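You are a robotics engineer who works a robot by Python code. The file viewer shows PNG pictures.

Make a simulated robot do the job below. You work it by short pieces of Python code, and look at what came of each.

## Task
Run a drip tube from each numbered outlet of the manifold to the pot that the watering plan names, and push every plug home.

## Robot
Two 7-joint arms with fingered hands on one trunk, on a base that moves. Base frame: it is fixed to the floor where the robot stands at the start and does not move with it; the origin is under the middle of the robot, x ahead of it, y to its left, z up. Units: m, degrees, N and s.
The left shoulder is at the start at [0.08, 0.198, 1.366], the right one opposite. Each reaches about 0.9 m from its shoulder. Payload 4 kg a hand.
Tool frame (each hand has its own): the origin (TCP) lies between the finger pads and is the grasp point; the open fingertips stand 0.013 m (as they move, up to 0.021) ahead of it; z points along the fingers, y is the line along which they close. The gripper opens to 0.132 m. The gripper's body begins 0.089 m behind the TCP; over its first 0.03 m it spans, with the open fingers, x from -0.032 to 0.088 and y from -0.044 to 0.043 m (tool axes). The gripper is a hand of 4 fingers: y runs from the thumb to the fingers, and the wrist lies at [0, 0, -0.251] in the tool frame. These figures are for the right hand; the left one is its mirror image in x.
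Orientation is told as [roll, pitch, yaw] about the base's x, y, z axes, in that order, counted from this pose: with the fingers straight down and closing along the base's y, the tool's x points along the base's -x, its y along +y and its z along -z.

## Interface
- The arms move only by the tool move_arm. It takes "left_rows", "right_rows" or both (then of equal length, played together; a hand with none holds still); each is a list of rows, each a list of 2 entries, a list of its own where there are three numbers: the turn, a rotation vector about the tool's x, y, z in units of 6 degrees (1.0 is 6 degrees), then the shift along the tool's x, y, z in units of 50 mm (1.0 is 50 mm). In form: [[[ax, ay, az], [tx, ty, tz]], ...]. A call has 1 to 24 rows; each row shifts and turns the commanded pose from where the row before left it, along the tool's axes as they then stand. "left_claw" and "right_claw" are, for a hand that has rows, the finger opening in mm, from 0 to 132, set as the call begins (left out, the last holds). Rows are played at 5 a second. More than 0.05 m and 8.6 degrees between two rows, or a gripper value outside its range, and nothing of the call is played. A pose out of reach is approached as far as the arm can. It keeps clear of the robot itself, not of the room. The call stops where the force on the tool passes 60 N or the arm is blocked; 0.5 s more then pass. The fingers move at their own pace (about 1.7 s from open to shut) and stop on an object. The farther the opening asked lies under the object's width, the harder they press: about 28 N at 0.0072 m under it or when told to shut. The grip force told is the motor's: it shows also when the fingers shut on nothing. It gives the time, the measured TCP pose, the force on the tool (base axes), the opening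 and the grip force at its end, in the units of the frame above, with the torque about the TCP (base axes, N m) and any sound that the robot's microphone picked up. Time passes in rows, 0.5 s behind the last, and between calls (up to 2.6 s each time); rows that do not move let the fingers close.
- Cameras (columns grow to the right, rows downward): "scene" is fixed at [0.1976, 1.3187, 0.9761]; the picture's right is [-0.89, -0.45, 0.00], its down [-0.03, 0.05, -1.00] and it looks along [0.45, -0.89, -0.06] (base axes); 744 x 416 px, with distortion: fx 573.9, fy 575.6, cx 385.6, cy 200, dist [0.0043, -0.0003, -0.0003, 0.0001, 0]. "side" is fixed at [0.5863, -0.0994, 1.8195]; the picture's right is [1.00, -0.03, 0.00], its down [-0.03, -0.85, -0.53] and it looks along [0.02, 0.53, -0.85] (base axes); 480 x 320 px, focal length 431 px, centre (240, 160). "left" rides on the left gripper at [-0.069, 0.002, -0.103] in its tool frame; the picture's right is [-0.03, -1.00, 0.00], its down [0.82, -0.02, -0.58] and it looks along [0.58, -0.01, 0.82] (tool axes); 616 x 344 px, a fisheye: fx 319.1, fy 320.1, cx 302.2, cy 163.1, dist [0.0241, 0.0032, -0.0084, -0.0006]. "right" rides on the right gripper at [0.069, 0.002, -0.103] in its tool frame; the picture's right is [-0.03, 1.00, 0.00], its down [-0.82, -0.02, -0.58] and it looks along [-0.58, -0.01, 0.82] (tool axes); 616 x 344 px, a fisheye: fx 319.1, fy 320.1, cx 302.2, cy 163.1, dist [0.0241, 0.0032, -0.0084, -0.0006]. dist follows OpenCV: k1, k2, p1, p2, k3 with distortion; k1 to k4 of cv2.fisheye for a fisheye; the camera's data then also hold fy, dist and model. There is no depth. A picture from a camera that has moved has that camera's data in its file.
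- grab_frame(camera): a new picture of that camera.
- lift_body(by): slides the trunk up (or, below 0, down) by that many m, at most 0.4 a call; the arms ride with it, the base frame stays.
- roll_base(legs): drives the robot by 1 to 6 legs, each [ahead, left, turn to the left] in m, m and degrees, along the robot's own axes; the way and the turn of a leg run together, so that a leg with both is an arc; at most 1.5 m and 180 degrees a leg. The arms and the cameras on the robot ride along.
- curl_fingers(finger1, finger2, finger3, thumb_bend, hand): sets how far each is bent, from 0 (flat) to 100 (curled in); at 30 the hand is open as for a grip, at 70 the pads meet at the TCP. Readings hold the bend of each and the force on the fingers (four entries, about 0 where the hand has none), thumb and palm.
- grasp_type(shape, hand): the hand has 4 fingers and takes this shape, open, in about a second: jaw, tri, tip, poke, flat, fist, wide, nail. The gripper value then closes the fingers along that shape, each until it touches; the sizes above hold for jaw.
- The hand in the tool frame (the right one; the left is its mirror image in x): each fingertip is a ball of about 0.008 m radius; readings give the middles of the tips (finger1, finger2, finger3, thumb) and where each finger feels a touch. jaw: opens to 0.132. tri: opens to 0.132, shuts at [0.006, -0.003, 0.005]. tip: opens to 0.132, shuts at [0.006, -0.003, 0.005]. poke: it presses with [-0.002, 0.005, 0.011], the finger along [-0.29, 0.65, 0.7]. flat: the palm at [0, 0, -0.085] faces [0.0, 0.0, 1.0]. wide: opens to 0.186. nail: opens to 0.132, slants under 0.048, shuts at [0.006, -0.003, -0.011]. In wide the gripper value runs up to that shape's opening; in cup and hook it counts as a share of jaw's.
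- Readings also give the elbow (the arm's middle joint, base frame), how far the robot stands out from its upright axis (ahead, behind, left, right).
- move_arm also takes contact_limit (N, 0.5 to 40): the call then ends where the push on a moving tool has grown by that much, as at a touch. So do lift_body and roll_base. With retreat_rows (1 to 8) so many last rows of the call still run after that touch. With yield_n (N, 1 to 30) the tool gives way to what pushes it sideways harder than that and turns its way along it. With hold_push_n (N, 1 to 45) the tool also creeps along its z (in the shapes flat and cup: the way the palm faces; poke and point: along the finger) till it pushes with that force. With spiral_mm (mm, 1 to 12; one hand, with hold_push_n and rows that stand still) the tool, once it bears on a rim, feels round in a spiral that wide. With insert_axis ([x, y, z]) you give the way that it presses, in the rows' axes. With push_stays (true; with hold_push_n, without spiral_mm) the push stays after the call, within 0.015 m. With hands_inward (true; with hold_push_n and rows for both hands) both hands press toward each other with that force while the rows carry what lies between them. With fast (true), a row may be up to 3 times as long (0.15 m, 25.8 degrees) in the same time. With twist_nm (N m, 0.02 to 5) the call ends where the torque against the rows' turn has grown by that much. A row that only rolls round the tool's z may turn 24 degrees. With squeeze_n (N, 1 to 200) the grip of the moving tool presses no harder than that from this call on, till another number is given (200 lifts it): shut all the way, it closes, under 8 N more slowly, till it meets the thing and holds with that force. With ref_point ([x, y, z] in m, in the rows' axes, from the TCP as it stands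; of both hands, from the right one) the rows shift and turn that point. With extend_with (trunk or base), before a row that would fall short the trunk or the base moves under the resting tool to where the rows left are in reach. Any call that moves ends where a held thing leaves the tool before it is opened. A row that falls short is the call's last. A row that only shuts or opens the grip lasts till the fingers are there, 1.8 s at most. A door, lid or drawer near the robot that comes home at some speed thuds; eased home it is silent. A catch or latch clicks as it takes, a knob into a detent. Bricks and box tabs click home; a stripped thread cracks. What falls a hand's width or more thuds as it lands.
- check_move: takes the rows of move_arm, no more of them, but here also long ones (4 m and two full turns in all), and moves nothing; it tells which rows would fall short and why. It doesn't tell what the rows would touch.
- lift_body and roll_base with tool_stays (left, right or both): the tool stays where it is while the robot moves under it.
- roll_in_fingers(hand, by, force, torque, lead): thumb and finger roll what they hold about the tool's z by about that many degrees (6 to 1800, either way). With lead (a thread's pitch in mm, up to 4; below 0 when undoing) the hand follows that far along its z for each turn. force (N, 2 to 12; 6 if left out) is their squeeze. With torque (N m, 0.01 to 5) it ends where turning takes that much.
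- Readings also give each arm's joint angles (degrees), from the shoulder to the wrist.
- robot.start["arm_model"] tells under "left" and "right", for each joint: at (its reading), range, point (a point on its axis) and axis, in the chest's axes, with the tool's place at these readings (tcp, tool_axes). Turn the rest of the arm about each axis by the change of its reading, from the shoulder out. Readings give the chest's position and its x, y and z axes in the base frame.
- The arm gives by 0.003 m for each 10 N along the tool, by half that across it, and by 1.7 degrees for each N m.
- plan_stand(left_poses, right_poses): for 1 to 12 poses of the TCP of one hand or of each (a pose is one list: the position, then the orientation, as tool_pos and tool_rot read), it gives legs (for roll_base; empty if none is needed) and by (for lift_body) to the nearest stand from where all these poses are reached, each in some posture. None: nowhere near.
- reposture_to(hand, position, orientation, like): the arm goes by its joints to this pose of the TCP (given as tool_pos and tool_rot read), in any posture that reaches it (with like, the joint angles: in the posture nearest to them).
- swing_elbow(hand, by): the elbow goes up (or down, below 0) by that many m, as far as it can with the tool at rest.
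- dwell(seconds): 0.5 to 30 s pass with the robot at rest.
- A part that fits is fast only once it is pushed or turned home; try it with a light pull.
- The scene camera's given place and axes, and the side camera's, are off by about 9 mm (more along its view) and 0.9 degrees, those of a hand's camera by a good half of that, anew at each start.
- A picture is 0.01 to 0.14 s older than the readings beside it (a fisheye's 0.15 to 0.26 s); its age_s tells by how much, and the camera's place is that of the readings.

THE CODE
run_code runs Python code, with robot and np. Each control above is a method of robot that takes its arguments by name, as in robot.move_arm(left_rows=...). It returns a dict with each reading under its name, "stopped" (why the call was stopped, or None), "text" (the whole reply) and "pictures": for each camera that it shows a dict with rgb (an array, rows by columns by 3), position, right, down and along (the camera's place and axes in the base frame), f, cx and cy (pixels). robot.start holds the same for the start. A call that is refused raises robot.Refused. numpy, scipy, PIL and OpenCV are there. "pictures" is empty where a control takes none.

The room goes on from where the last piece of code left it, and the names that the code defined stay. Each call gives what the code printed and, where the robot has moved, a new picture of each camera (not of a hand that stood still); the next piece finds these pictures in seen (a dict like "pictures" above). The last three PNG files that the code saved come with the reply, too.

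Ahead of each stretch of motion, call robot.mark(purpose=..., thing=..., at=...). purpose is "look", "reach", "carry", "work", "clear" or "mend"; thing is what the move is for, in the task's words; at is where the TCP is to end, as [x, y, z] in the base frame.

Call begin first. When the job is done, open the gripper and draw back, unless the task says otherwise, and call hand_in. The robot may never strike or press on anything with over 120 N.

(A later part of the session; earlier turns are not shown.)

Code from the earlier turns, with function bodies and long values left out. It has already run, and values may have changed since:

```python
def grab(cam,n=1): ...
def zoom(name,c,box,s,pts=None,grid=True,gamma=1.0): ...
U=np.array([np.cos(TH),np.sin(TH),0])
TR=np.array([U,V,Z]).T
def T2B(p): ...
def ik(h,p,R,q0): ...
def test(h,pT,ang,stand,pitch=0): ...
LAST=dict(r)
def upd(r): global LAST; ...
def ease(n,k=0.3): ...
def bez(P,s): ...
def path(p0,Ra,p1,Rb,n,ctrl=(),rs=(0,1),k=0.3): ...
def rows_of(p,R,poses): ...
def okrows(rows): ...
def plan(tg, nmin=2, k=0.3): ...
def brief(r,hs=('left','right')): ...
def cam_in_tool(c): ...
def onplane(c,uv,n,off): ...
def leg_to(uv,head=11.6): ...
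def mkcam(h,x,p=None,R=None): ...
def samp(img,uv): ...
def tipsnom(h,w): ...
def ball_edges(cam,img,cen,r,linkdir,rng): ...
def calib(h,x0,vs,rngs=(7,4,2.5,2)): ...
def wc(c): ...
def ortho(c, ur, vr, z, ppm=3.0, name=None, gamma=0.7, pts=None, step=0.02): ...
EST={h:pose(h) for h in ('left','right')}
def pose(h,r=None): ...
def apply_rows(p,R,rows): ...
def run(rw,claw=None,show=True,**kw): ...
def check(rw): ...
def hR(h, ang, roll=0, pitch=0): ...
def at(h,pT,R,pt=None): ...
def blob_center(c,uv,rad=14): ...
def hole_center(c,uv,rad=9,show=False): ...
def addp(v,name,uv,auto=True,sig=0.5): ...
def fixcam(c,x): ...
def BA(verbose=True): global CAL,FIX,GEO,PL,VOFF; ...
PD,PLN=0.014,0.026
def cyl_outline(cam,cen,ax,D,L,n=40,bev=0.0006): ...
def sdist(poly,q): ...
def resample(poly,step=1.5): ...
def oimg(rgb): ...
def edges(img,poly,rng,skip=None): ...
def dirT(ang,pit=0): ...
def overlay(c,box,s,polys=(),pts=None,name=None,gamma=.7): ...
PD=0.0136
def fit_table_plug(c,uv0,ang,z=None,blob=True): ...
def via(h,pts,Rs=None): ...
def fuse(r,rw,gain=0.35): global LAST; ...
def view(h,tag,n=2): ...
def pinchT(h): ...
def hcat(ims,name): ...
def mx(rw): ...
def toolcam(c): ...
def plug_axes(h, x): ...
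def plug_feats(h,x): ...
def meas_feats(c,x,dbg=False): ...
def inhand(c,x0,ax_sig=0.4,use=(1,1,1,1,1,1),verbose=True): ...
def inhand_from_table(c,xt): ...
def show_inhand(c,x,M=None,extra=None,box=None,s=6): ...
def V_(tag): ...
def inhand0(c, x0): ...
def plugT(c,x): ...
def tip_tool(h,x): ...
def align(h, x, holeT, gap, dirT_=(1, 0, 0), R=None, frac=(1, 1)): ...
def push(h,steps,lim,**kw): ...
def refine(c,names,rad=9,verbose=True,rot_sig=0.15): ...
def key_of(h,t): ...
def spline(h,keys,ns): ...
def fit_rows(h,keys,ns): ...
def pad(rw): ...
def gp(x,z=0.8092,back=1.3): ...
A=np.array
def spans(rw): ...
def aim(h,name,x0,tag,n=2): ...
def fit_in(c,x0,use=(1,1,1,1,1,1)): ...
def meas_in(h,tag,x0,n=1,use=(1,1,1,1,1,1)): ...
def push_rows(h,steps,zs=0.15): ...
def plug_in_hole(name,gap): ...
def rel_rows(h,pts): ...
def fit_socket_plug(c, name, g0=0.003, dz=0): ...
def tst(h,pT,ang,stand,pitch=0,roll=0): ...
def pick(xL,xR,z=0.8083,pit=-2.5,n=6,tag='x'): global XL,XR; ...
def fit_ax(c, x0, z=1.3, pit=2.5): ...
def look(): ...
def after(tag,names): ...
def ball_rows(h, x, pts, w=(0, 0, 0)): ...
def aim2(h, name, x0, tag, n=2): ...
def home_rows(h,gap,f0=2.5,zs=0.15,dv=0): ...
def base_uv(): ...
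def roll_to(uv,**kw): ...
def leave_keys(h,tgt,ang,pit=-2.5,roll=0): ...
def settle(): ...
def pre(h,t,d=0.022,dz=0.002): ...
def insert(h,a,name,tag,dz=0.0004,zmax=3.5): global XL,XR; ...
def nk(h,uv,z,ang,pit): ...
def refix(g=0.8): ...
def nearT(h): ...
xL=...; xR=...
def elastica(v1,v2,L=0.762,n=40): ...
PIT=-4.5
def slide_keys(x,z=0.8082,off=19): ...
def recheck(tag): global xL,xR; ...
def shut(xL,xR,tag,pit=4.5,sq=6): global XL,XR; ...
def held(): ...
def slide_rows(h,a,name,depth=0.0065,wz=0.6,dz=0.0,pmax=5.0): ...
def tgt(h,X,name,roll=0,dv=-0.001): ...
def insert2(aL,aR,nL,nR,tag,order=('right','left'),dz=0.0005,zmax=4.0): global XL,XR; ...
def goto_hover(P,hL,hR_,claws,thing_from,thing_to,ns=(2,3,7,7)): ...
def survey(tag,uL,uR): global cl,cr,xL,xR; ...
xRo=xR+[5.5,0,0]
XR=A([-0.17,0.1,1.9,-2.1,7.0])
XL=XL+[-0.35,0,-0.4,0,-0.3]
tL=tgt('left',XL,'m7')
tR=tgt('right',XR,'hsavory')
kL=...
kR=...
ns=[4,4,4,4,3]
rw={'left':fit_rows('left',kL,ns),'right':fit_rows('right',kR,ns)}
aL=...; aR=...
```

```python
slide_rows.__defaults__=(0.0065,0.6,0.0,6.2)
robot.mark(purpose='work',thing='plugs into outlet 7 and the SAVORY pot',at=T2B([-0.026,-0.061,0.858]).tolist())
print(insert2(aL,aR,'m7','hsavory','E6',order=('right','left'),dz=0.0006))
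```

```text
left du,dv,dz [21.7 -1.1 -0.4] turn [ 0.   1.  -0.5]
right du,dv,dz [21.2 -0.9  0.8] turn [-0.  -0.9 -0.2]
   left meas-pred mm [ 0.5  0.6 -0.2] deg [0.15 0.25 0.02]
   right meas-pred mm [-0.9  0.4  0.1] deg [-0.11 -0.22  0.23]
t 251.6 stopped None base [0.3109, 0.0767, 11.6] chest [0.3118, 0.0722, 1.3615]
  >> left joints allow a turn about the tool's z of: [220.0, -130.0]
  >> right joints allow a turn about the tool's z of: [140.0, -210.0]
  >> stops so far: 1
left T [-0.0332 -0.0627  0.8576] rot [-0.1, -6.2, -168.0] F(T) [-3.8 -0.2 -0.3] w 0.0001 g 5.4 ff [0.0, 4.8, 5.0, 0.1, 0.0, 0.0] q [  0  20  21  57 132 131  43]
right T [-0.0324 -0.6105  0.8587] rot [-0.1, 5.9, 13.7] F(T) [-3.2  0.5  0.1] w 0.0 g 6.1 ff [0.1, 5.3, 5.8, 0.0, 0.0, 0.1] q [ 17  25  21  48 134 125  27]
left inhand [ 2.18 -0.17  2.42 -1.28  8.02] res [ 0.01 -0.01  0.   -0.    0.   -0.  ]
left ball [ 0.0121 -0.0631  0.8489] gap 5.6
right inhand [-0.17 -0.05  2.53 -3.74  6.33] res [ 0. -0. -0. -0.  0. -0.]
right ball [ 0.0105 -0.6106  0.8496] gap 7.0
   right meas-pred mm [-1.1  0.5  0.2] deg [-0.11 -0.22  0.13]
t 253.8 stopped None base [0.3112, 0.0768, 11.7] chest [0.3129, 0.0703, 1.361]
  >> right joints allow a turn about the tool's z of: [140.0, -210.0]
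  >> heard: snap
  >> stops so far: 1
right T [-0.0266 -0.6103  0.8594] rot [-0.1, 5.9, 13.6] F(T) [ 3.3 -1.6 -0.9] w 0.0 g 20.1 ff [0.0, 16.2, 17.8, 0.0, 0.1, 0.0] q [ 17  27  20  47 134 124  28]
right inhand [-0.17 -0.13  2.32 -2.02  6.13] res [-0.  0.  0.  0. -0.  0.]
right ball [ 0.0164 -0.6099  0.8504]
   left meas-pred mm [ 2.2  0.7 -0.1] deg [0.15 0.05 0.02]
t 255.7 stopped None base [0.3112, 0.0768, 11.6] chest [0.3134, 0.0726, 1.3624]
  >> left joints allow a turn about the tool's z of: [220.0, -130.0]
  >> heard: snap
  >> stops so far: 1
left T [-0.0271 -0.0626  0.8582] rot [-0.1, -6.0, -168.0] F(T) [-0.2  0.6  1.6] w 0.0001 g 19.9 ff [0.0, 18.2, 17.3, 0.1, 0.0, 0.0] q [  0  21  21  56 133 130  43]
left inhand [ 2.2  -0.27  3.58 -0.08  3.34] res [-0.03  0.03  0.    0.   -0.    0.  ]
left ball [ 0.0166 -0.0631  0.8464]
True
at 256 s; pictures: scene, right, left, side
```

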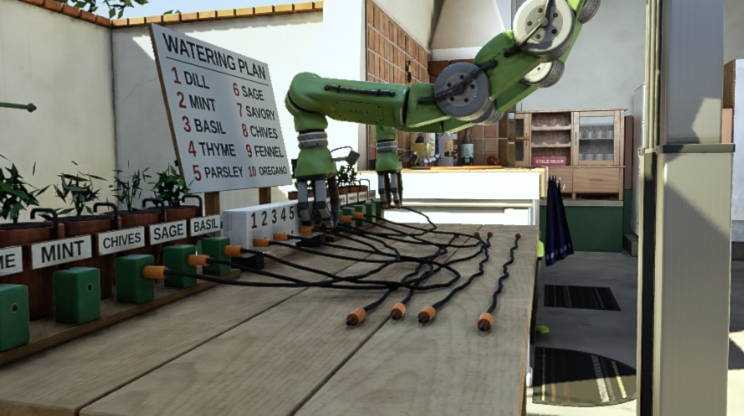

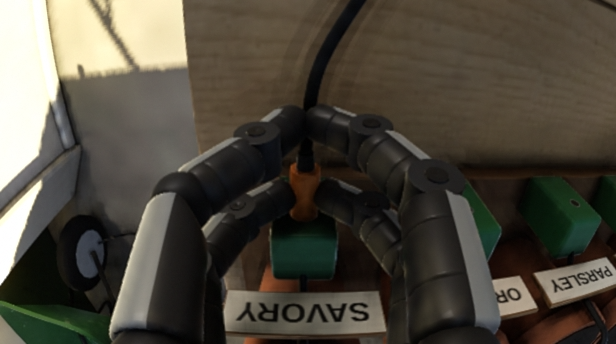

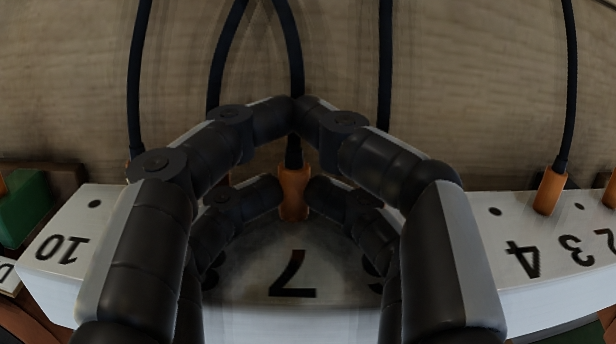

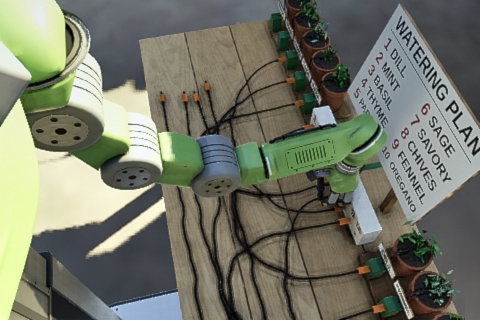

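```python
def leave_keys(h,tgt,ang,pit=-2.5,roll=0):
    p=key_of(h,dict(p=EST[h][0],R=EST[h][1]))[0]; R=EST[h][1]; tgt=A(tgt,float); up=-(R[:,2]@TR); up=up*[0,1,1]
    k1=at(h,p+[-0.0005,0,0]+up*0.003,R); k2=at(h,p+[-0.010,0,0]+up*0.034,R)
    mid=(p+tgt)/2; mid[0]=min(-0.062,mid[0]-0.005); mid[2]=0.902
    return [k1,k2,(mid,ang*0.5,roll*0.5,pit*0.5),(tgt,ang,roll,pit)]
if goto_hover((-0.66,0.03),([-0.247,0.405,0.875],90,PIT),([-0.251,-0.385,0.875],-90,PIT),dict(left=16.5,right=19),'plugs at outlet 7 and SAVORY','drip tube plugs (tube for outlet 4 and THYME)'):
    survey('D0',(-0.250,0.398,90),(-0.252,-0.357,-90))
```

```text
{'left': (np.float64(7.9), 20, 20), 'right': (np.float64(7.9), 14, 20)} [-0.0734  0.287   0.    ]
every row is in reach
   left meas-pred mm [0.6 1.4 0.8] deg [-0.   -0.1  -0.09]
   right meas-pred mm [-1.1  1.6  0.1] deg [ 0.2  -0.2   0.08]
t 260.7 stopped None base [0.311, 0.0768, 11.6] chest [0.3109, 0.0727, 1.3612]
  >> left joints allow a turn about the tool's z of: [280.0, -90.0]
  >> right joints allow a turn about the tool's z of: [90.0, -280.0]
  >> stops so far: 1
left T [-0.173   0.1019  0.8822] rot [0.1, -4.5, -78.5] F(T) [-0.2  0.5 -0.5] w 0.0155 g 0.2 ff [0.0, 0.1, 0.0, 0.1, 0.0, 0.1] q [ 28  -3  25  91 121 152  90]
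right T [-0.1786 -0.6528  0.8815] rot [0.2, 4.7, -78.3] F(T) [-0.1  0.8  0. ] w 0.0193 g 0.1 ff [0.1, 0.0, 0.0, 0.1, 0.0, 0.0] q [ 34  -2  27  86 123 150  86]
t 263.3 stopped None base [0.1814, 0.3407, 11.9] chest [0.1832, 0.3405, 1.3615]
  >> stops so far: 1
left T [-0.2443  0.3905  0.8818] rot [0.1, -4.5, -78.6] F(T) [ 0.3  0.1 -0.2] w 0.0155 g 0.0 ff [0.0, 0.0, 0.0, 0.1, 0.0, 0.0] q [ 28  -4  25  91 121 152  90]
right T [-0.25   -0.365   0.8833] rot [0.3, 4.7, -78.1] F(T) [0.1 0.6 0.3] w 0.0193 g 0.1 ff [0.0, 0.0, 0.0, 0.0, 0.0, 0.0] q [ 34  -2  27  86 123 150  86]
base [-0.6602  0.0316] [-0.2447  0.4079  0.8754] [-0.2505 -0.3831  0.8764]
[-250.5502  397.6475   90.4858] [-251.9823 -357.0687  -90.0496]
at 263 s; pictures: scene, right, left, side, a.png, b.png
```

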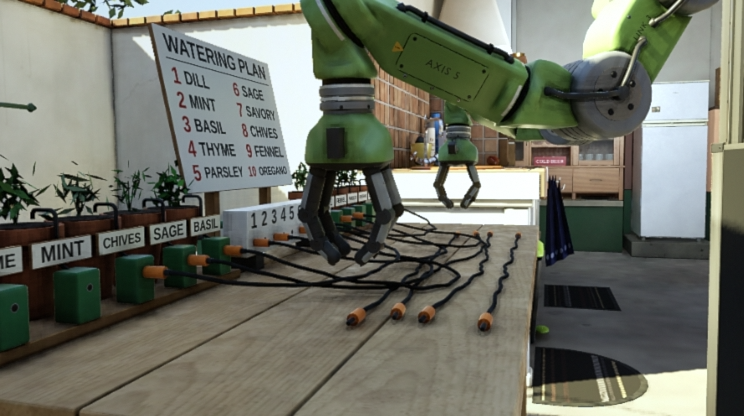

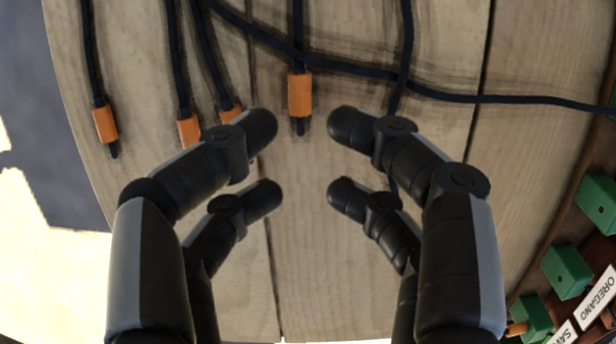

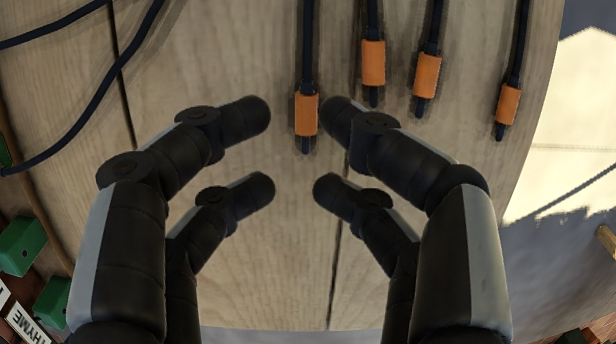

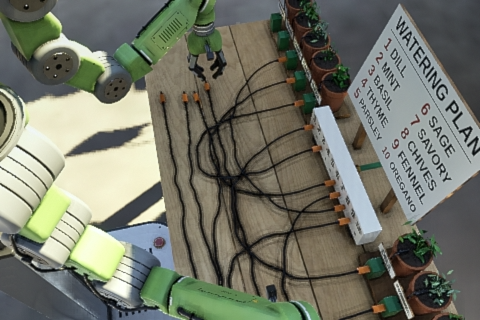

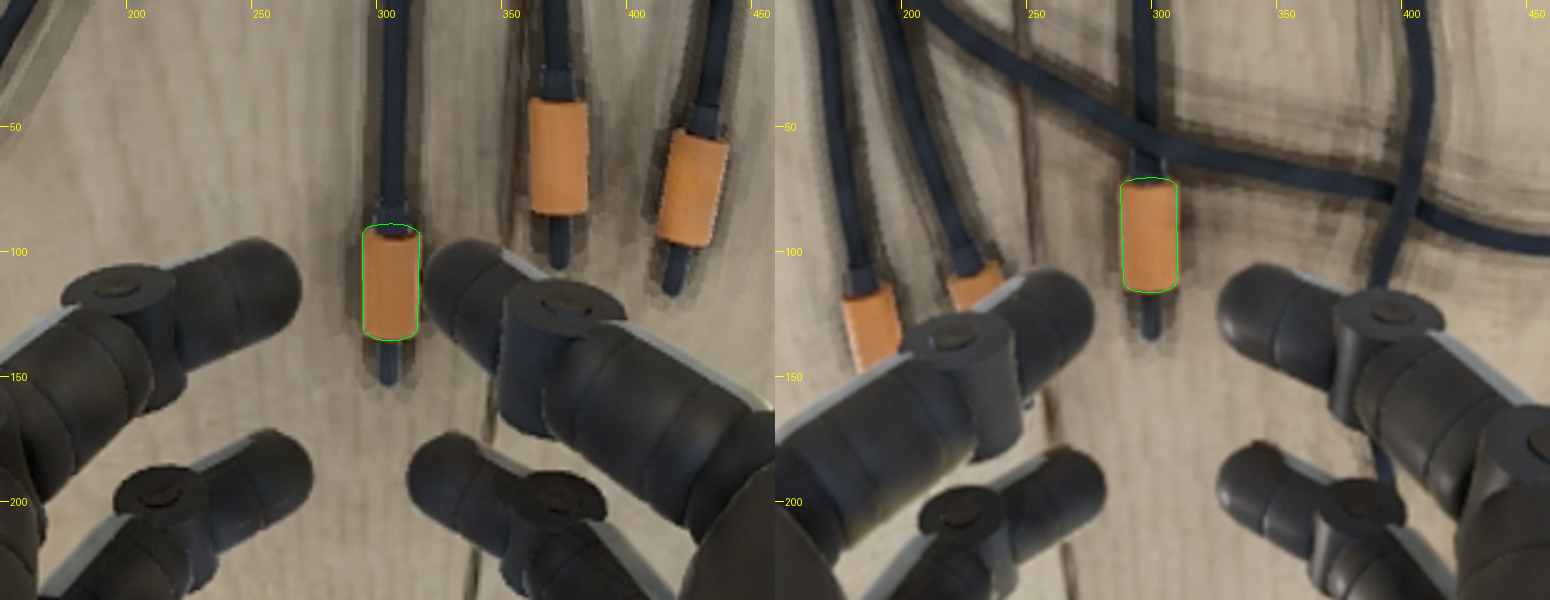

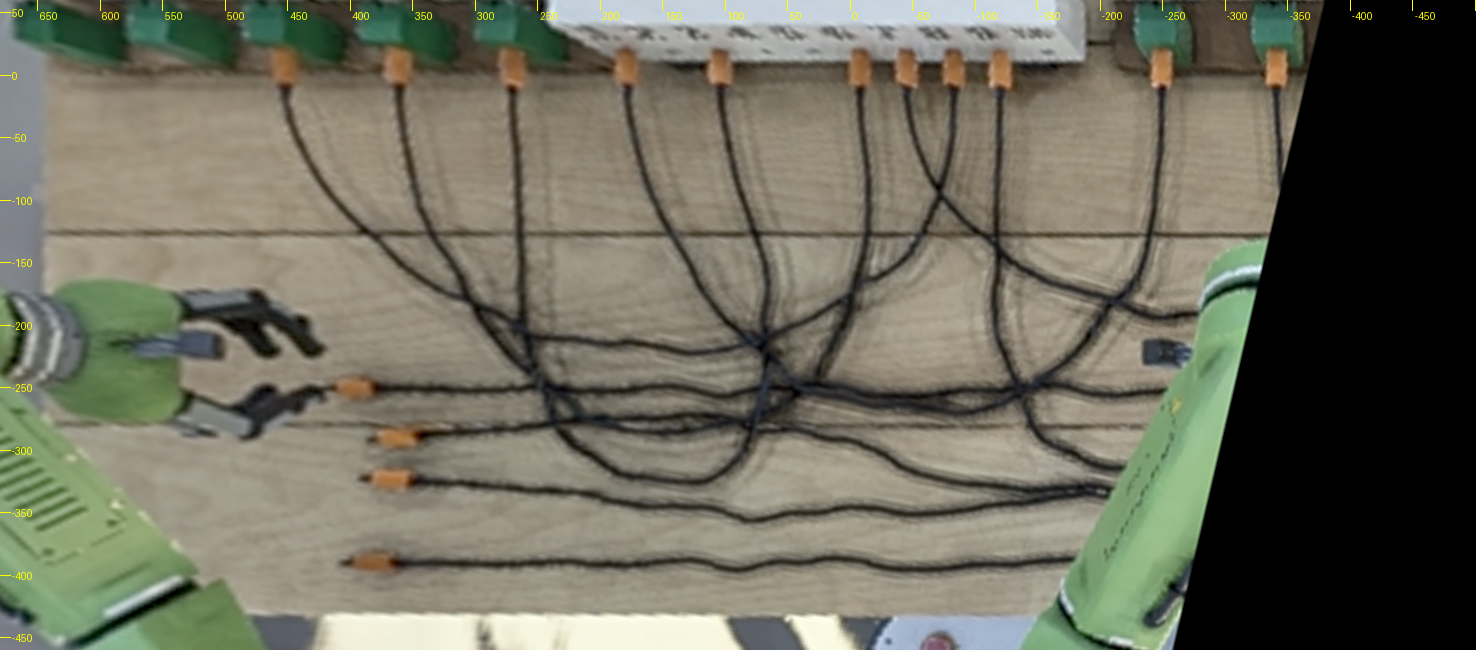

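```python
xLo=xL+[2.5,0,0]
kR=[(gp(xR,0.832,-38),xR[2],0,-1),(gp(xR,0.8125,-35),xR[2],0,0),(gp(xR,0.8110,-5),xR[2],0,-1.5),(gp(xR,0.8082),xR[2],0,PIT)]
kL=[(gp(xLo,0.826),xL[2],0,PIT),(gp(xLo,0.8082),xL[2],0,PIT)]
rw={'left':fit_rows('left',kL,[6,7]),'right':fit_rows('right',kR,[3,2,5,3])}
r=run(pad(rw),claw=dict(left=23),contact_limit=9)
recheck('D2')
```

```text
left meas-pred mm [-1.2 -0.8  1.7] deg [ 0.1  -0.1  -0.18]
   right meas-pred mm [ 1.8 -2.3  1.9] deg [-0.4   0.   -0.15]
t 268.3 stopped None base [0.1815, 0.3406, 11.8] chest [0.1831, 0.339, 1.3612]
  >> left joints allow a turn about the tool's z of: [280.0, -60.0]
  >> right joints allow a turn about the tool's z of: [70.0, -280.0]
  >> stops so far: 1
left T [-0.2491  0.378   0.8163] rot [0.1, -4.4, -78.1] F(T) [-0.2  1.3  2.5] w 0.0216 g 0.0 ff [0.0, 1.8, 1.4, 0.0, 0.1, 0.0] q [ 27  -1  13  91 136 131 106]
right T [-0.2502 -0.3405  0.8165] rot [0.0, 4.1, -78.6] F(T) [-0.  -1.2  4.1] w 0.0192 g 0.0 ff [0.0, 2.5, 2.3, 0.0, 0.0, 0.1] q [ 30  -1  16  87 136 130 104]
[-251.6071  396.5815   89.5314] [-250.26   -358.0804  -90.1225]
[ 1.2  2.4  2.8 -0.8  4.4] [ 0.2 -0.   3.2  0.1  4.1]
at 268 s; pictures: scene, right, left, side
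```

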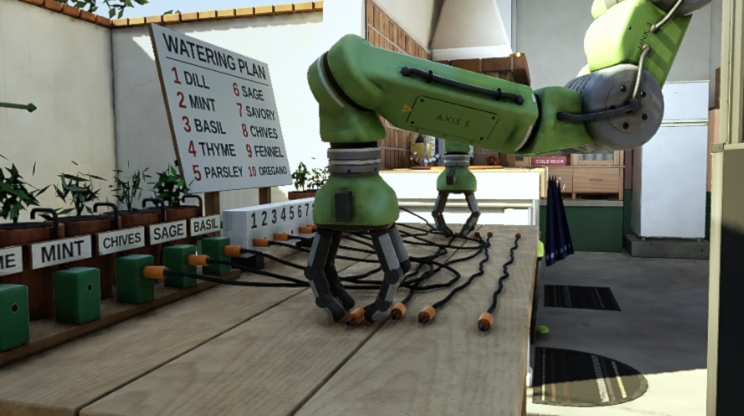

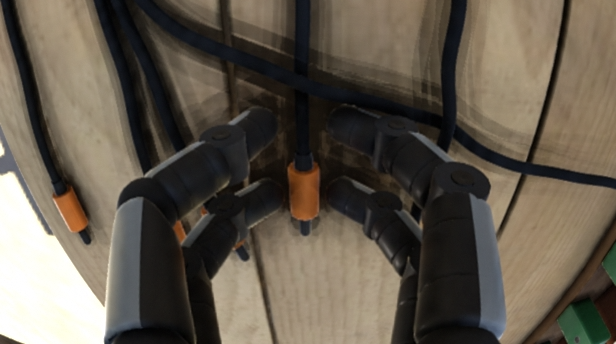

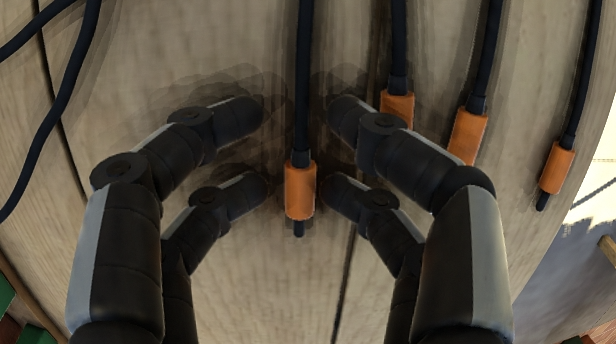

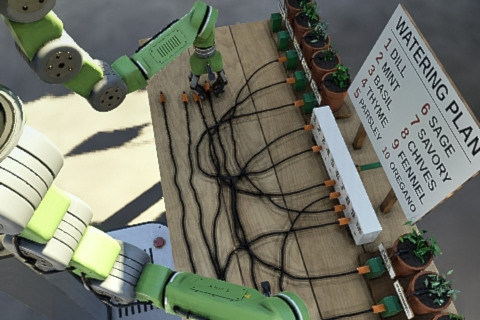

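```python
r=shut(xL,xR,'D')
XL0,XR0=XL.copy(),XR.copy()
robot.mark(purpose='carry',thing='drip tube for outlet 4 and THYME',at=T2B([-0.06,0.594,0.855]).tolist())
kL=[(A([-0.252,0.390,0.850]),90,0,2),(A([-0.278,0.388,0.890]),89,0,7),(A([-0.315,0.393,0.914]),89,0,9),(A([-0.352,0.400,0.926]),87,0,10)]
kR=[(A([-0.253,-0.362,0.850]),-90,0,2),(A([-0.278,-0.362,0.890]),-89,0,7),(A([-0.315,-0.355,0.914]),-89,0,9),(A([-0.352,-0.346,0.926]),-87,0,10)]
ns=[3,3,3,4]
rw={'left':fit_rows('left',kL,ns),'right':fit_rows('right',kR,ns)}
print(mx(rw),spans(rw)[1])
if held() and check(rw):
    r=run(rw); look()
    cl,XL,ML=meas_in('left','D_l4',XL); cr,XR,MR=meas_in('right','D_r4',XR)
```

```text
left meas-pred mm [-1.2 -0.9  1.2] deg [ 0.1   0.   -0.19]
   right meas-pred mm [ 0.7 -2.8  1.1] deg [-0.3   0.2  -0.24]
t 270.0 stopped None base [0.1814, 0.3407, 11.8] chest [0.1833, 0.3394, 1.3611]
  >> left joints allow a turn about the tool's z of: [280.0, -60.0]
  >> right joints allow a turn about the tool's z of: [70.0, -280.0]
  >> stops so far: 1
left T [-0.2491  0.3779  0.8158] rot [0.0, -4.4, -78.1] F(T) [-0.5  0.   2.6] w 0.0001 g 6.2 ff [0.0, 6.5, 5.5, 0.0, 0.0, 0.0] q [ 27  -1  13  90 136 132 106]
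right T [-0.2513 -0.341   0.8157] rot [-0.2, 4.2, -78.7] F(T) [-0.1  0.5  3. ] w 0.0 g 6.2 ff [0.0, 6.3, 5.8, 0.0, 0.0, 0.0] q [ 30  -1  16  87 136 131 104]
left inhand [1.36 0.01 2.16 1.63 6.44] res [-0.1   0.22 -0.12  0.11 -0.4   0.19]
left on table [0.72 0.01 1.43 1.59 5.98]
left [[-0.0177, 0.0089, 0.0064], [0.0182, 0.0122, 0.0052], [0.018, -0.0126, 0.0053], [-0.0187, -0.0044, 0.0067]]
right inhand [-0.34 -0.04 -0.   -0.99  7.73] res [-0.07  0.18 -0.1   0.05 -0.17  0.1 ]
right on table [ 0.95 -0.07  1.38 -1.07  8.6 ]
right [[0.0178, 0.0083, 0.0067], [-0.018, 0.0133, 0.0046], [-0.0186, -0.0117, 0.0044], [0.0191, -0.0054, 0.0063]]
{'left': (np.float64(2.5), 17, 13), 'right': (np.float64(2.5), 17, 13)} [752. 753. 752. 751. 750. 750. 750. 749. 748. 747. 747. 746. 746.]
every row is in reach
   left meas-pred mm [-0.6 -0.4  1.5] deg [0.12 0.29 0.05]
   right meas-pred mm [ 1.4  0.8 -1.3] deg [ 0.01 -0.2  -0.17]
t 273.2 stopped None base [0.1815, 0.3407, 11.8] chest [0.1822, 0.3391, 1.3647]
  >> left joints allow a turn about the tool's z of: [70.0, -100.0]
  >> right joints allow a turn about the tool's z of: [100.0, -90.0]
  >> stops so far: 1
left T [-0.3536  0.381   0.9293] rot [-0.3, 10.1, -81.4] F(T) [-0.2 -0.7 -0.3] w 0.0001 g 5.8 ff [0.1, 5.2, 4.8, 0.1, 0.1, 0.0] q [ 26 -31  37 113 106 153  83]
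right T [-0.3515 -0.3266  0.9265] rot [0.2, -10.0, -75.6] F(T) [-0.2  1.5 -0.5] w 0.0 g 6.2 ff [0.0, 5.0, 4.8, 0.0, 0.0, 0.1] q [ 28 -30  36 113 109 150  84]
left inhand [0.82 0.31 1.79 1.58 5.43] res [-0.2   0.76 -0.19 -0.04  0.12 -0.08]
right inhand [ 0.97 -0.38  1.49 -0.47  8.6 ] res [-0.05  0.09 -0.05 -0.04  0.11 -0.07]
at 273 s; pictures: scene, right, left, side, c.png, a.png, b.png
```

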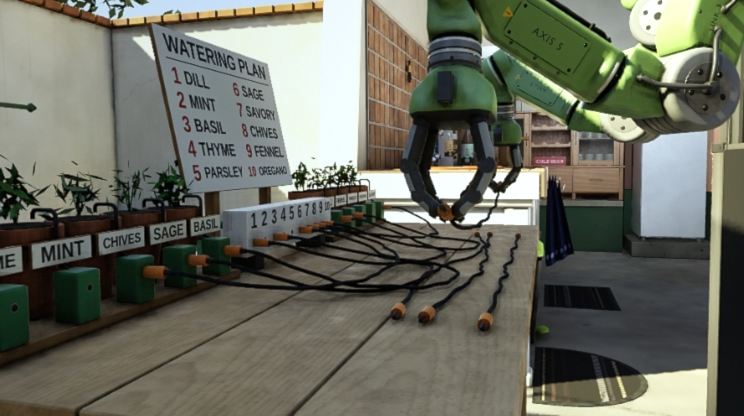

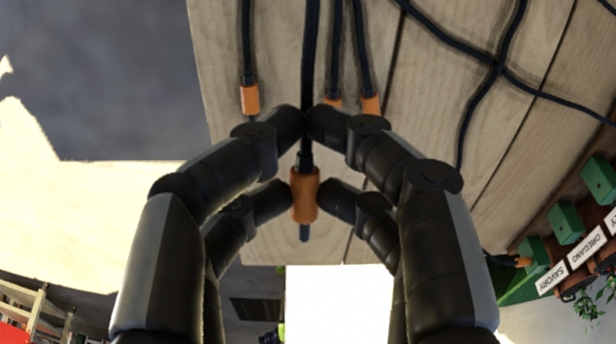

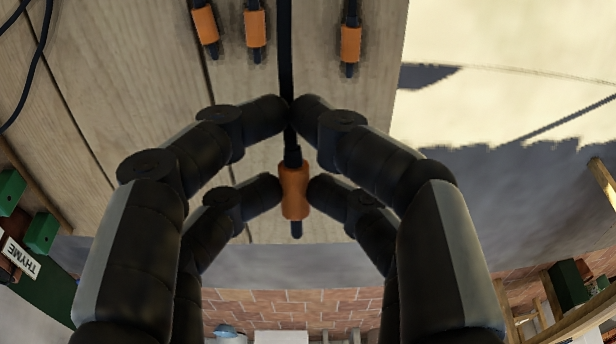

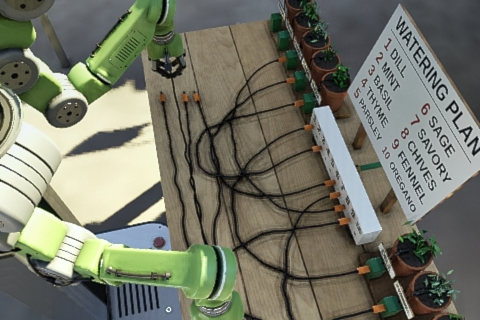

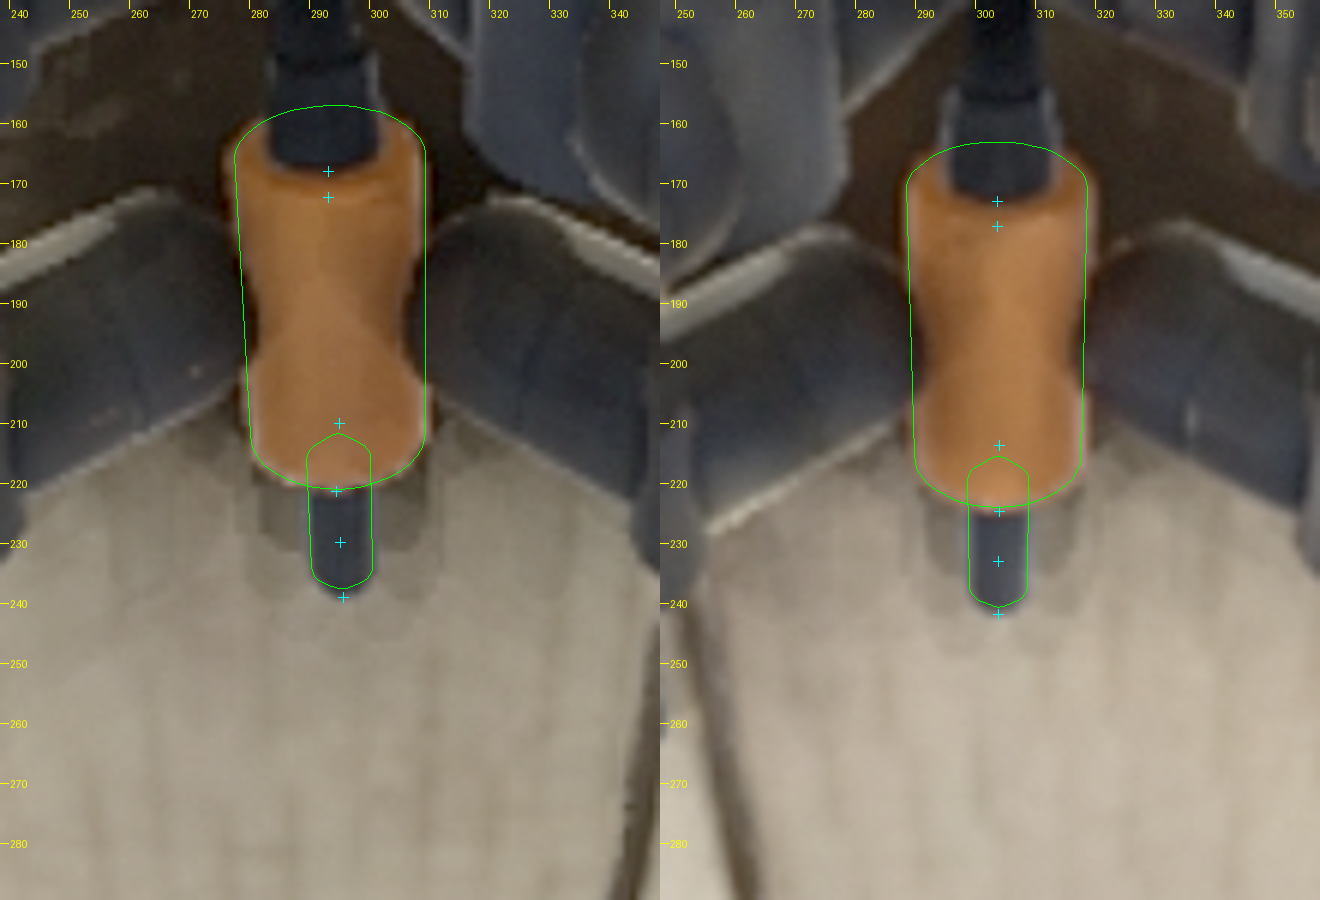

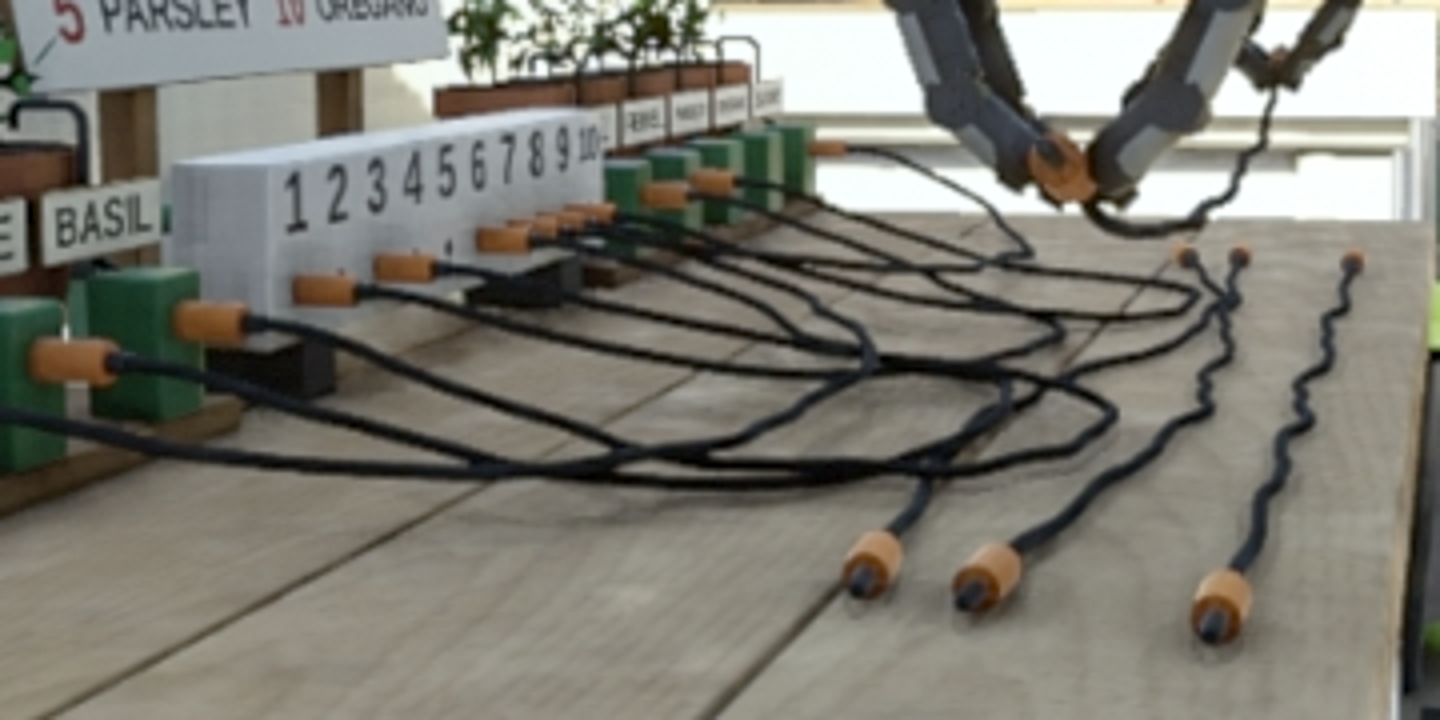

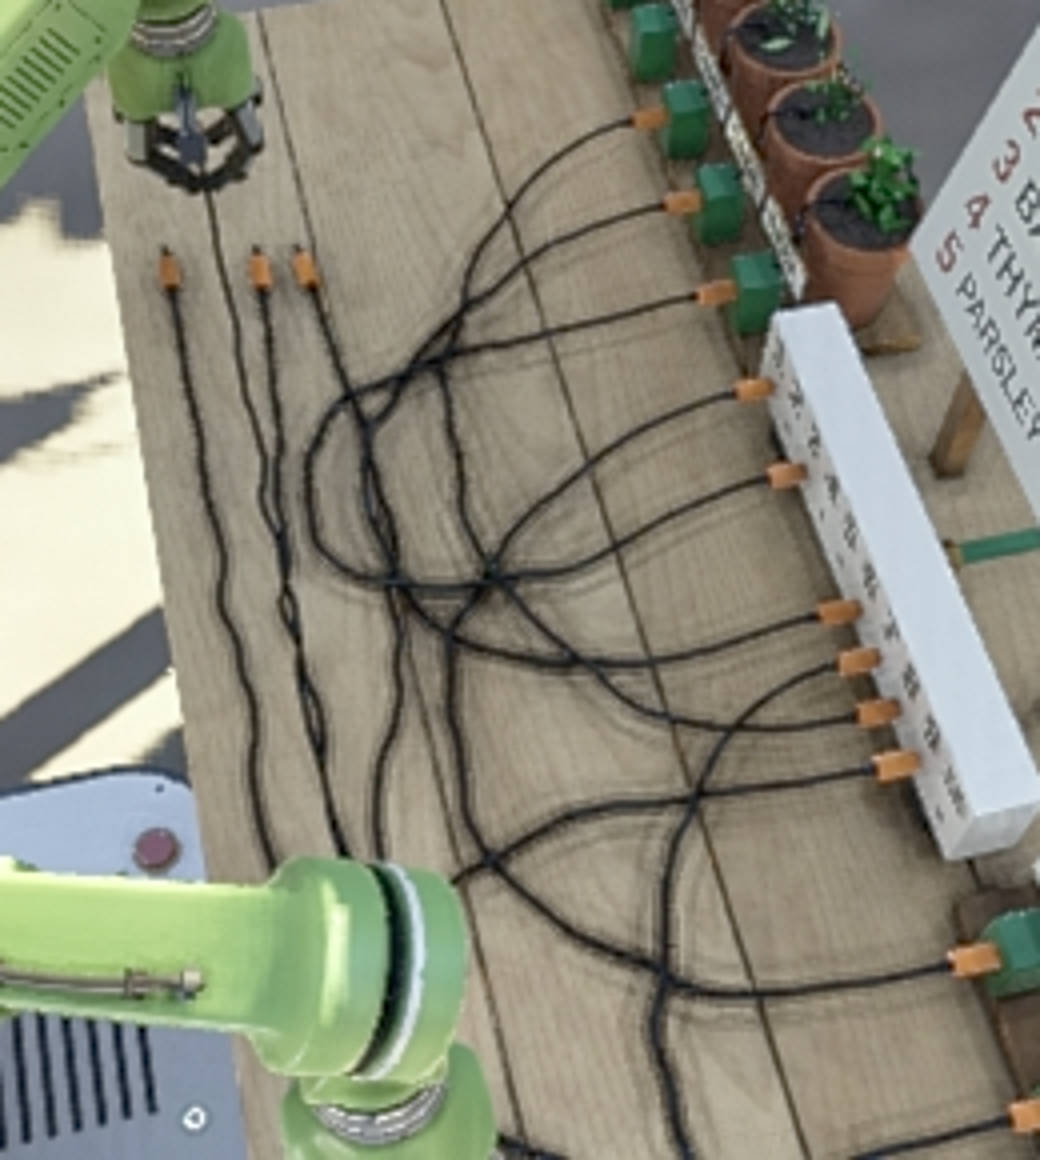

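```python
XR=XR+[-0.5,0,-0.5,0,-0.3]
def tgt(h,X,name,roll=0,dv=-0.0013):
    keep=max(0,X[4]-6) if name[0]=='m' else 0
    return align(h,X,HOLE[name]+[0,dv,0],0.0145,dirT_=dirT(0,keep),R=hR(h,0,roll))
roll_to((-0.59,0.25))
tL=tgt('left',XL,'hthyme'); tR=tgt('right',XR,'m4',8)
kL=[(A([-0.205,0.676,0.915]),74,0,10),(A([-0.128,0.653,0.895]),48,0,7),(A([-0.083,0.620,0.872]),21,0,0),pre('left',tL),tL]
kR=[(A([-0.205,-0.054,0.918]),-74,0,10),(A([-0.128,-0.010,0.905]),-48,2,7),(A([-0.086,0.031,0.884]),-20,5,0),pre('right',tR,0.02,0.003),tR]
ns=[4,4,4,4,3]
rw={'left':fit_rows('left',kL,ns),'right':fit_rows('right',kR,ns)}
print(mx(rw),spans(rw)[1])
if held() and len(rw['left'])==len(rw['right']) and check(rw):
    r=run(rw)
    aL=aim('left','hthyme',XL,'D_l5',1); aR=aim('right','m4',XR,'D_r5',1)
    hcat([show_inhand(aL[0],aL[1],aL[2],[aL[3]]),show_inhand(aR[0],aR[1],aR[2],[aR[3]])],'a.png')
```

```text
t 277.8 stopped None base [0.209, 0.5676, 11.3] chest [0.2085, 0.5711, 1.366]
  >> stops so far: 1
left T [-0.2808  0.6004  0.9272] rot [0.1, 9.9, -81.5] F(T) [ 1.4  0.  -1. ] w 0.0001 g 6.2 ff [0.1, 5.1, 4.8, 0.1, 0.0, 0.1] q [ 26 -30  36 114 107 152  84]
right T [-0.2833 -0.1067  0.9277] rot [-0.2, -10.2, -75.8] F(T) [0.4 0.7 0.2] w 0.0 g 6.1 ff [0.0, 5.0, 4.8, 0.0, 0.0, 0.1] q [ 27 -30  37 112 108 151  84]
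base [-0.5891  0.2524] [-0.2792  0.6188  0.9259] [-0.2826 -0.1255  0.9251]
{'left': (np.float64(7.6), 28, 19), 'right': (np.float64(7.7), 32, 19)} [745. 744. 740. 730. 715. 698. 681. 663. 644. 624. 605. 589. 575. 562. 551. 547. 547. 547. 547.]
every row is in reach
   left meas-pred mm [-0.3 -0.7  1. ] deg [0.28 0.17 0.15]
   right meas-pred mm [ 2.7 -1.9  0.6] deg [ 0.09 -0.14  0.18]
t 282.1 stopped None base [0.2089, 0.5675, 11.3] chest [0.2106, 0.5708, 1.366]
  >> left joints allow a turn about the tool's z of: [200.0, -150.0]
  >> right joints allow a turn about the tool's z of: [140.0, -210.0]
  >> stops so far: 1
left T [-0.0545  0.5927  0.8593] rot [-0.2, -5.6, -169.8] F(T) [-0.2  0.2  0.7] w 0.0001 g 5.8 ff [0.0, 4.9, 4.7, 0.1, 0.0, 0.0] q [ 17  19  21  58 131 130  24]
right T [-0.0509  0.0426  0.8572] rot [8.1, 5.7, 13.4] F(T) [ 0.1 -0.1 -1.2] w 0.0 g 6.0 ff [0.1, 5.0, 4.8, 0.1, 0.0, 0.1] q [  5  16  21  62 138 134  35]
left inhand [0.8  0.33 2.33 1.53 3.9 ] res [ 0.05 -0.12  0.07 -0.04  0.13 -0.08]
left hthyme hole seen [  4.3 593.7 850.9] model [  4.3 594.5 849.8] area 76 ball [-10.4 593.  848.9] dir [ 0.  -1.6]
right inhand [ 0.5  -0.19  1.75 -1.31  7.49] res [-0.05  0.09 -0.04 -0.1   0.4  -0.19]
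right m4 hole seen [  4.7  46.4 849.6] model [  4.7  46.8 849.8] area 98 ball [ -8.9  44.8 848.9] dir [-0.7  1.4]
at 283 s; pictures: scene, right, left, side, a.png
```

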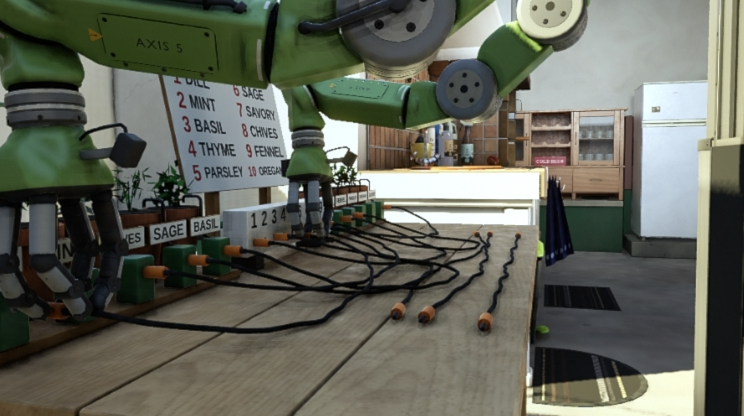

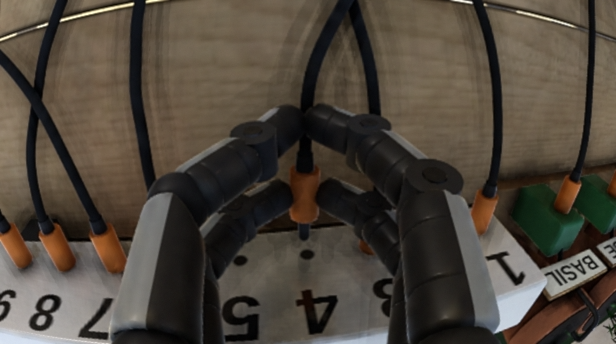

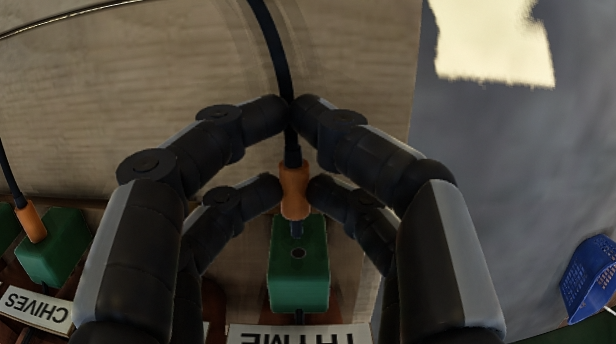

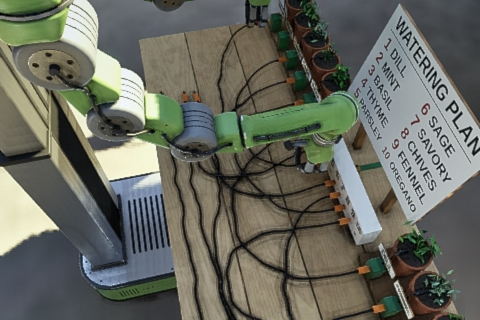

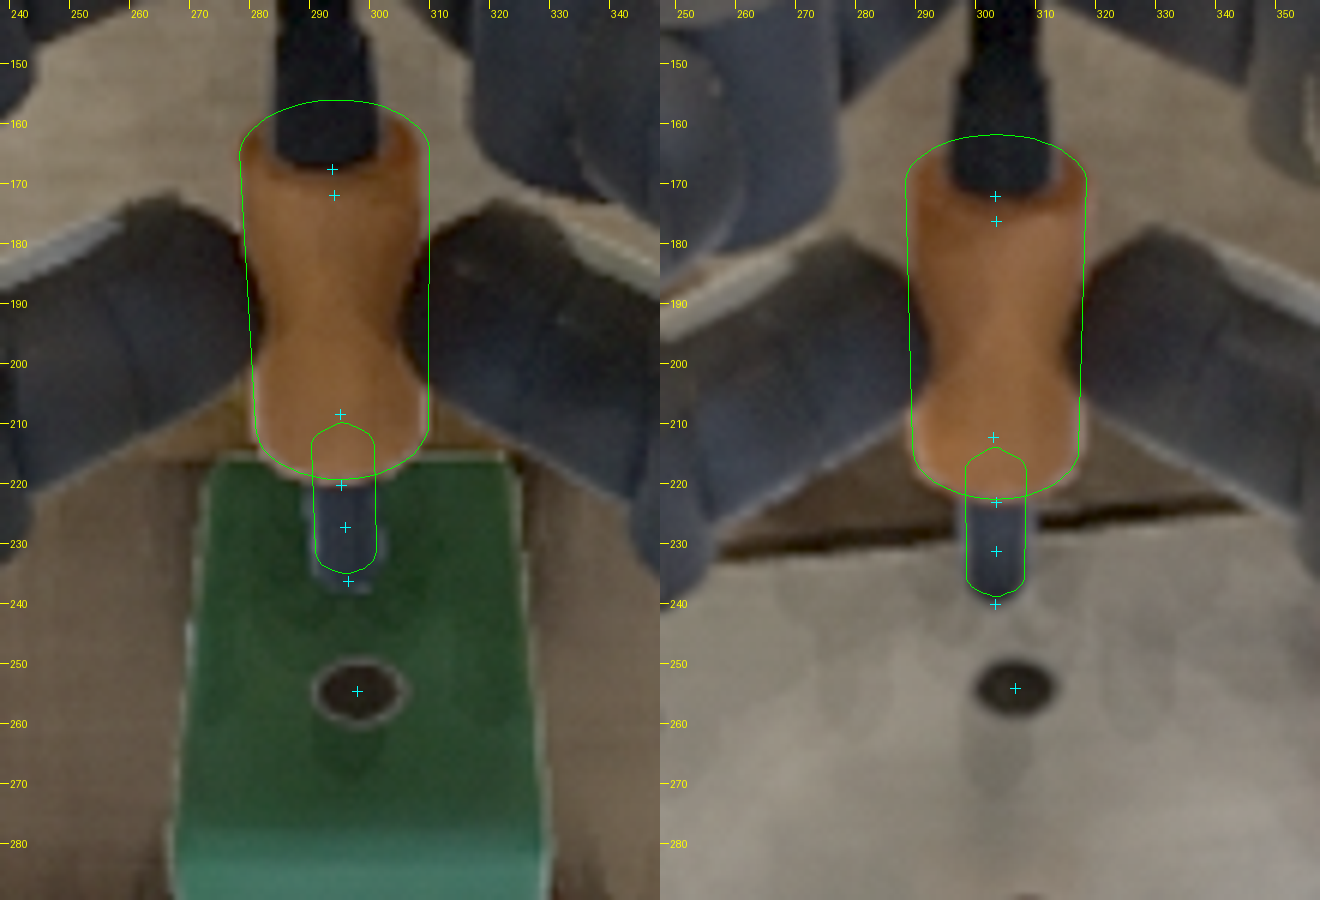

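```python
robot.mark(purpose='work',thing='plugs into outlet 4 and the THYME pot',at=T2B([-0.026,0.594,0.858]).tolist())
print(insert2(aL,aR,'hthyme','m4','D6',order=('left','right'),dz=0.0003))
```

```text
left du,dv,dz [21.7  0.7  1.9] turn [-0.  -1.3 -0. ]
right du,dv,dz [20.6  1.6  1.1] turn [-0.   0.1  0.5]
   left meas-pred mm [-1.7 -0.6 -0.3] deg [-0.06 -0.02  0.03]
   right meas-pred mm [-1.  -0.8  0.9] deg [-0.04 -0.02 -0.  ]
t 284.8 stopped None base [0.2088, 0.5675, 11.3] chest [0.2092, 0.5692, 1.3659]
  >> left joints allow a turn about the tool's z of: [210.0, -140.0]
  >> right joints allow a turn about the tool's z of: [130.0, -210.0]
  >> stops so far: 1
left T [-0.0346  0.5933  0.8593] rot [0.0, -4.2, -169.9] F(T) [-2.9 -0.   0.6] w 0.0001 g 5.4 ff [0.0, 4.5, 4.9, 0.0, 0.1, 0.0] q [ 17  24  18  55 134 126  28]
right T [-0.033   0.0442  0.8588] rot [8.0, 5.9, 13.8] F(T) [-2.4 -0.5  0.1] w 0.0 g 6.3 ff [0.1, 5.3, 5.5, 0.0, 0.1, 0.0] q [  5  22  18  58 140 131  37]
left inhand [0.8  0.03 3.24 1.9  3.15] res [-0.01  0.01 -0.    0.   -0.   -0.  ]
left ball [0.0095 0.593  0.8492] gap 7.8
right inhand [ 0.49 -0.2   2.34 -2.75  8.28] res [ 0.01 -0.01  0.   -0.    0.   -0.  ]
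right ball [0.0112 0.0455 0.85  ] gap 6.4
   left meas-pred mm [-0.1 -0.2 -0.8] deg [-0.06 -0.02 -0.07]
t 287.0 stopped None base [0.2091, 0.5675, 11.3] chest [0.2104, 0.57, 1.3653]
  >> left joints allow a turn about the tool's z of: [210.0, -140.0]
  >> heard: snap
  >> stops so far: 1
left T [-0.0261  0.5937  0.8595] rot [0.0, -4.2, -170.0] F(T) [ 0.8  1.9 -2.5] w 0.0001 g 20.0 ff [0.1, 15.4, 17.0, 0.1, 0.1, 0.0] q [ 16  26  17  54 135 125  28]
left inhand [0.81 0.   3.87 0.93 2.41] res [-0.01  0.01 -0.   -0.    0.   -0.  ]
left ball [0.018  0.5929 0.8485]
   right meas-pred mm [-1.2  0.3 -0.9] deg [ 0.08 -0.21 -0.51]
t 289.1 stopped None base [0.2091, 0.5675, 11.4] chest [0.2092, 0.5686, 1.3652]
  >> right joints allow a turn about the tool's z of: [130.0, -220.0]
  >> stops so far: 1
right T [-0.0277  0.0451  0.858 ] rot [8.1, 5.7, 13.3] F(T) [-4.9  0.6  0.9] w 0.0 g 20.0 ff [0.0, 17.2, 21.1, 0.2, 0.0, 0.1] q [  5  23  17  57 141 130  38]
right inhand [ 0.49  0.13  1.99 -0.86  8.39] res [ 0. -0.  0.  0. -0.  0.]
right ball [0.0159 0.0466 0.8504]
NO SNAP right
None
at 289 s; pictures: scene, right, left, side
```

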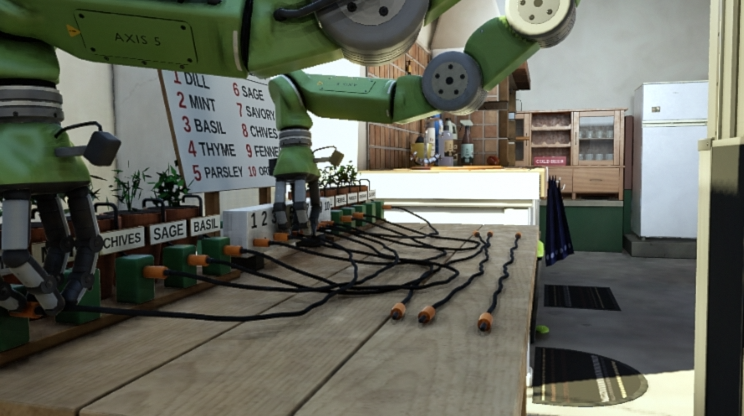

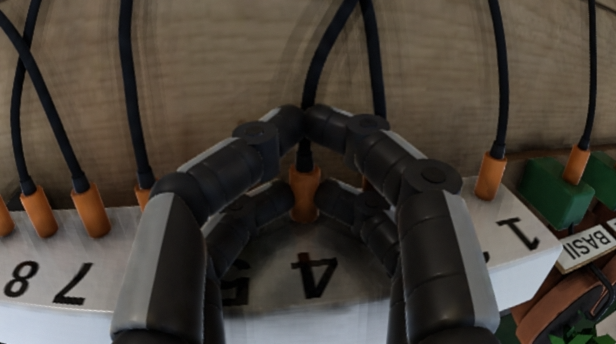

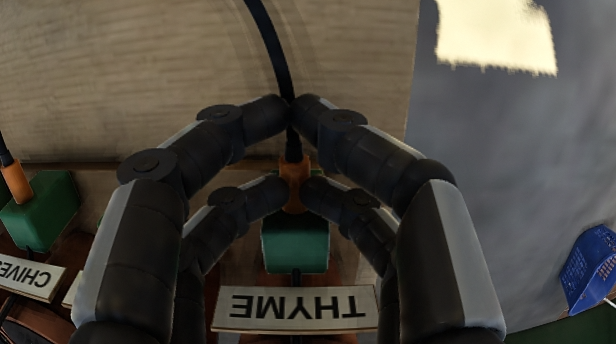

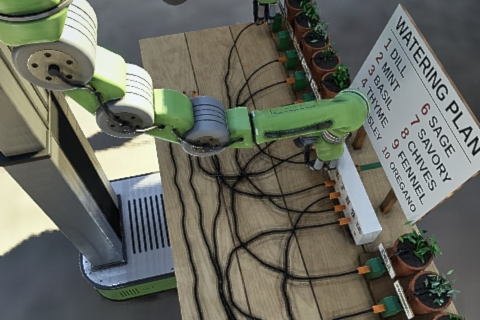

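```python
c=view('right','D7r',3); cam=wc(c)
overlay(c,(215,130,395,320),5,[cyl_outline(cam,plug_in_hole('m4',0),U,PD,PLN)],gamma=.5,name='a.png')
cs=grab('scene',4); zoom('b.png',cs,(250,180,340,260),12,gamma=.6)
print(LAST['right_touch'],LAST['right_wrist_torque'],LAST['right_fingertips'])
```

```text
[None, [-0.0178, 0.0072, 0.0046], [-0.0186, -0.0074, 0.0051], None] [0.07, -0.15, -0.22] [[0.0173, 0.0067, 0.006], [-0.0178, 0.0108, 0.0041], [-0.0183, -0.0109, 0.0044], [0.0188, -0.0052, 0.0057]]
at 289 s; pictures: a.png, b.png
```

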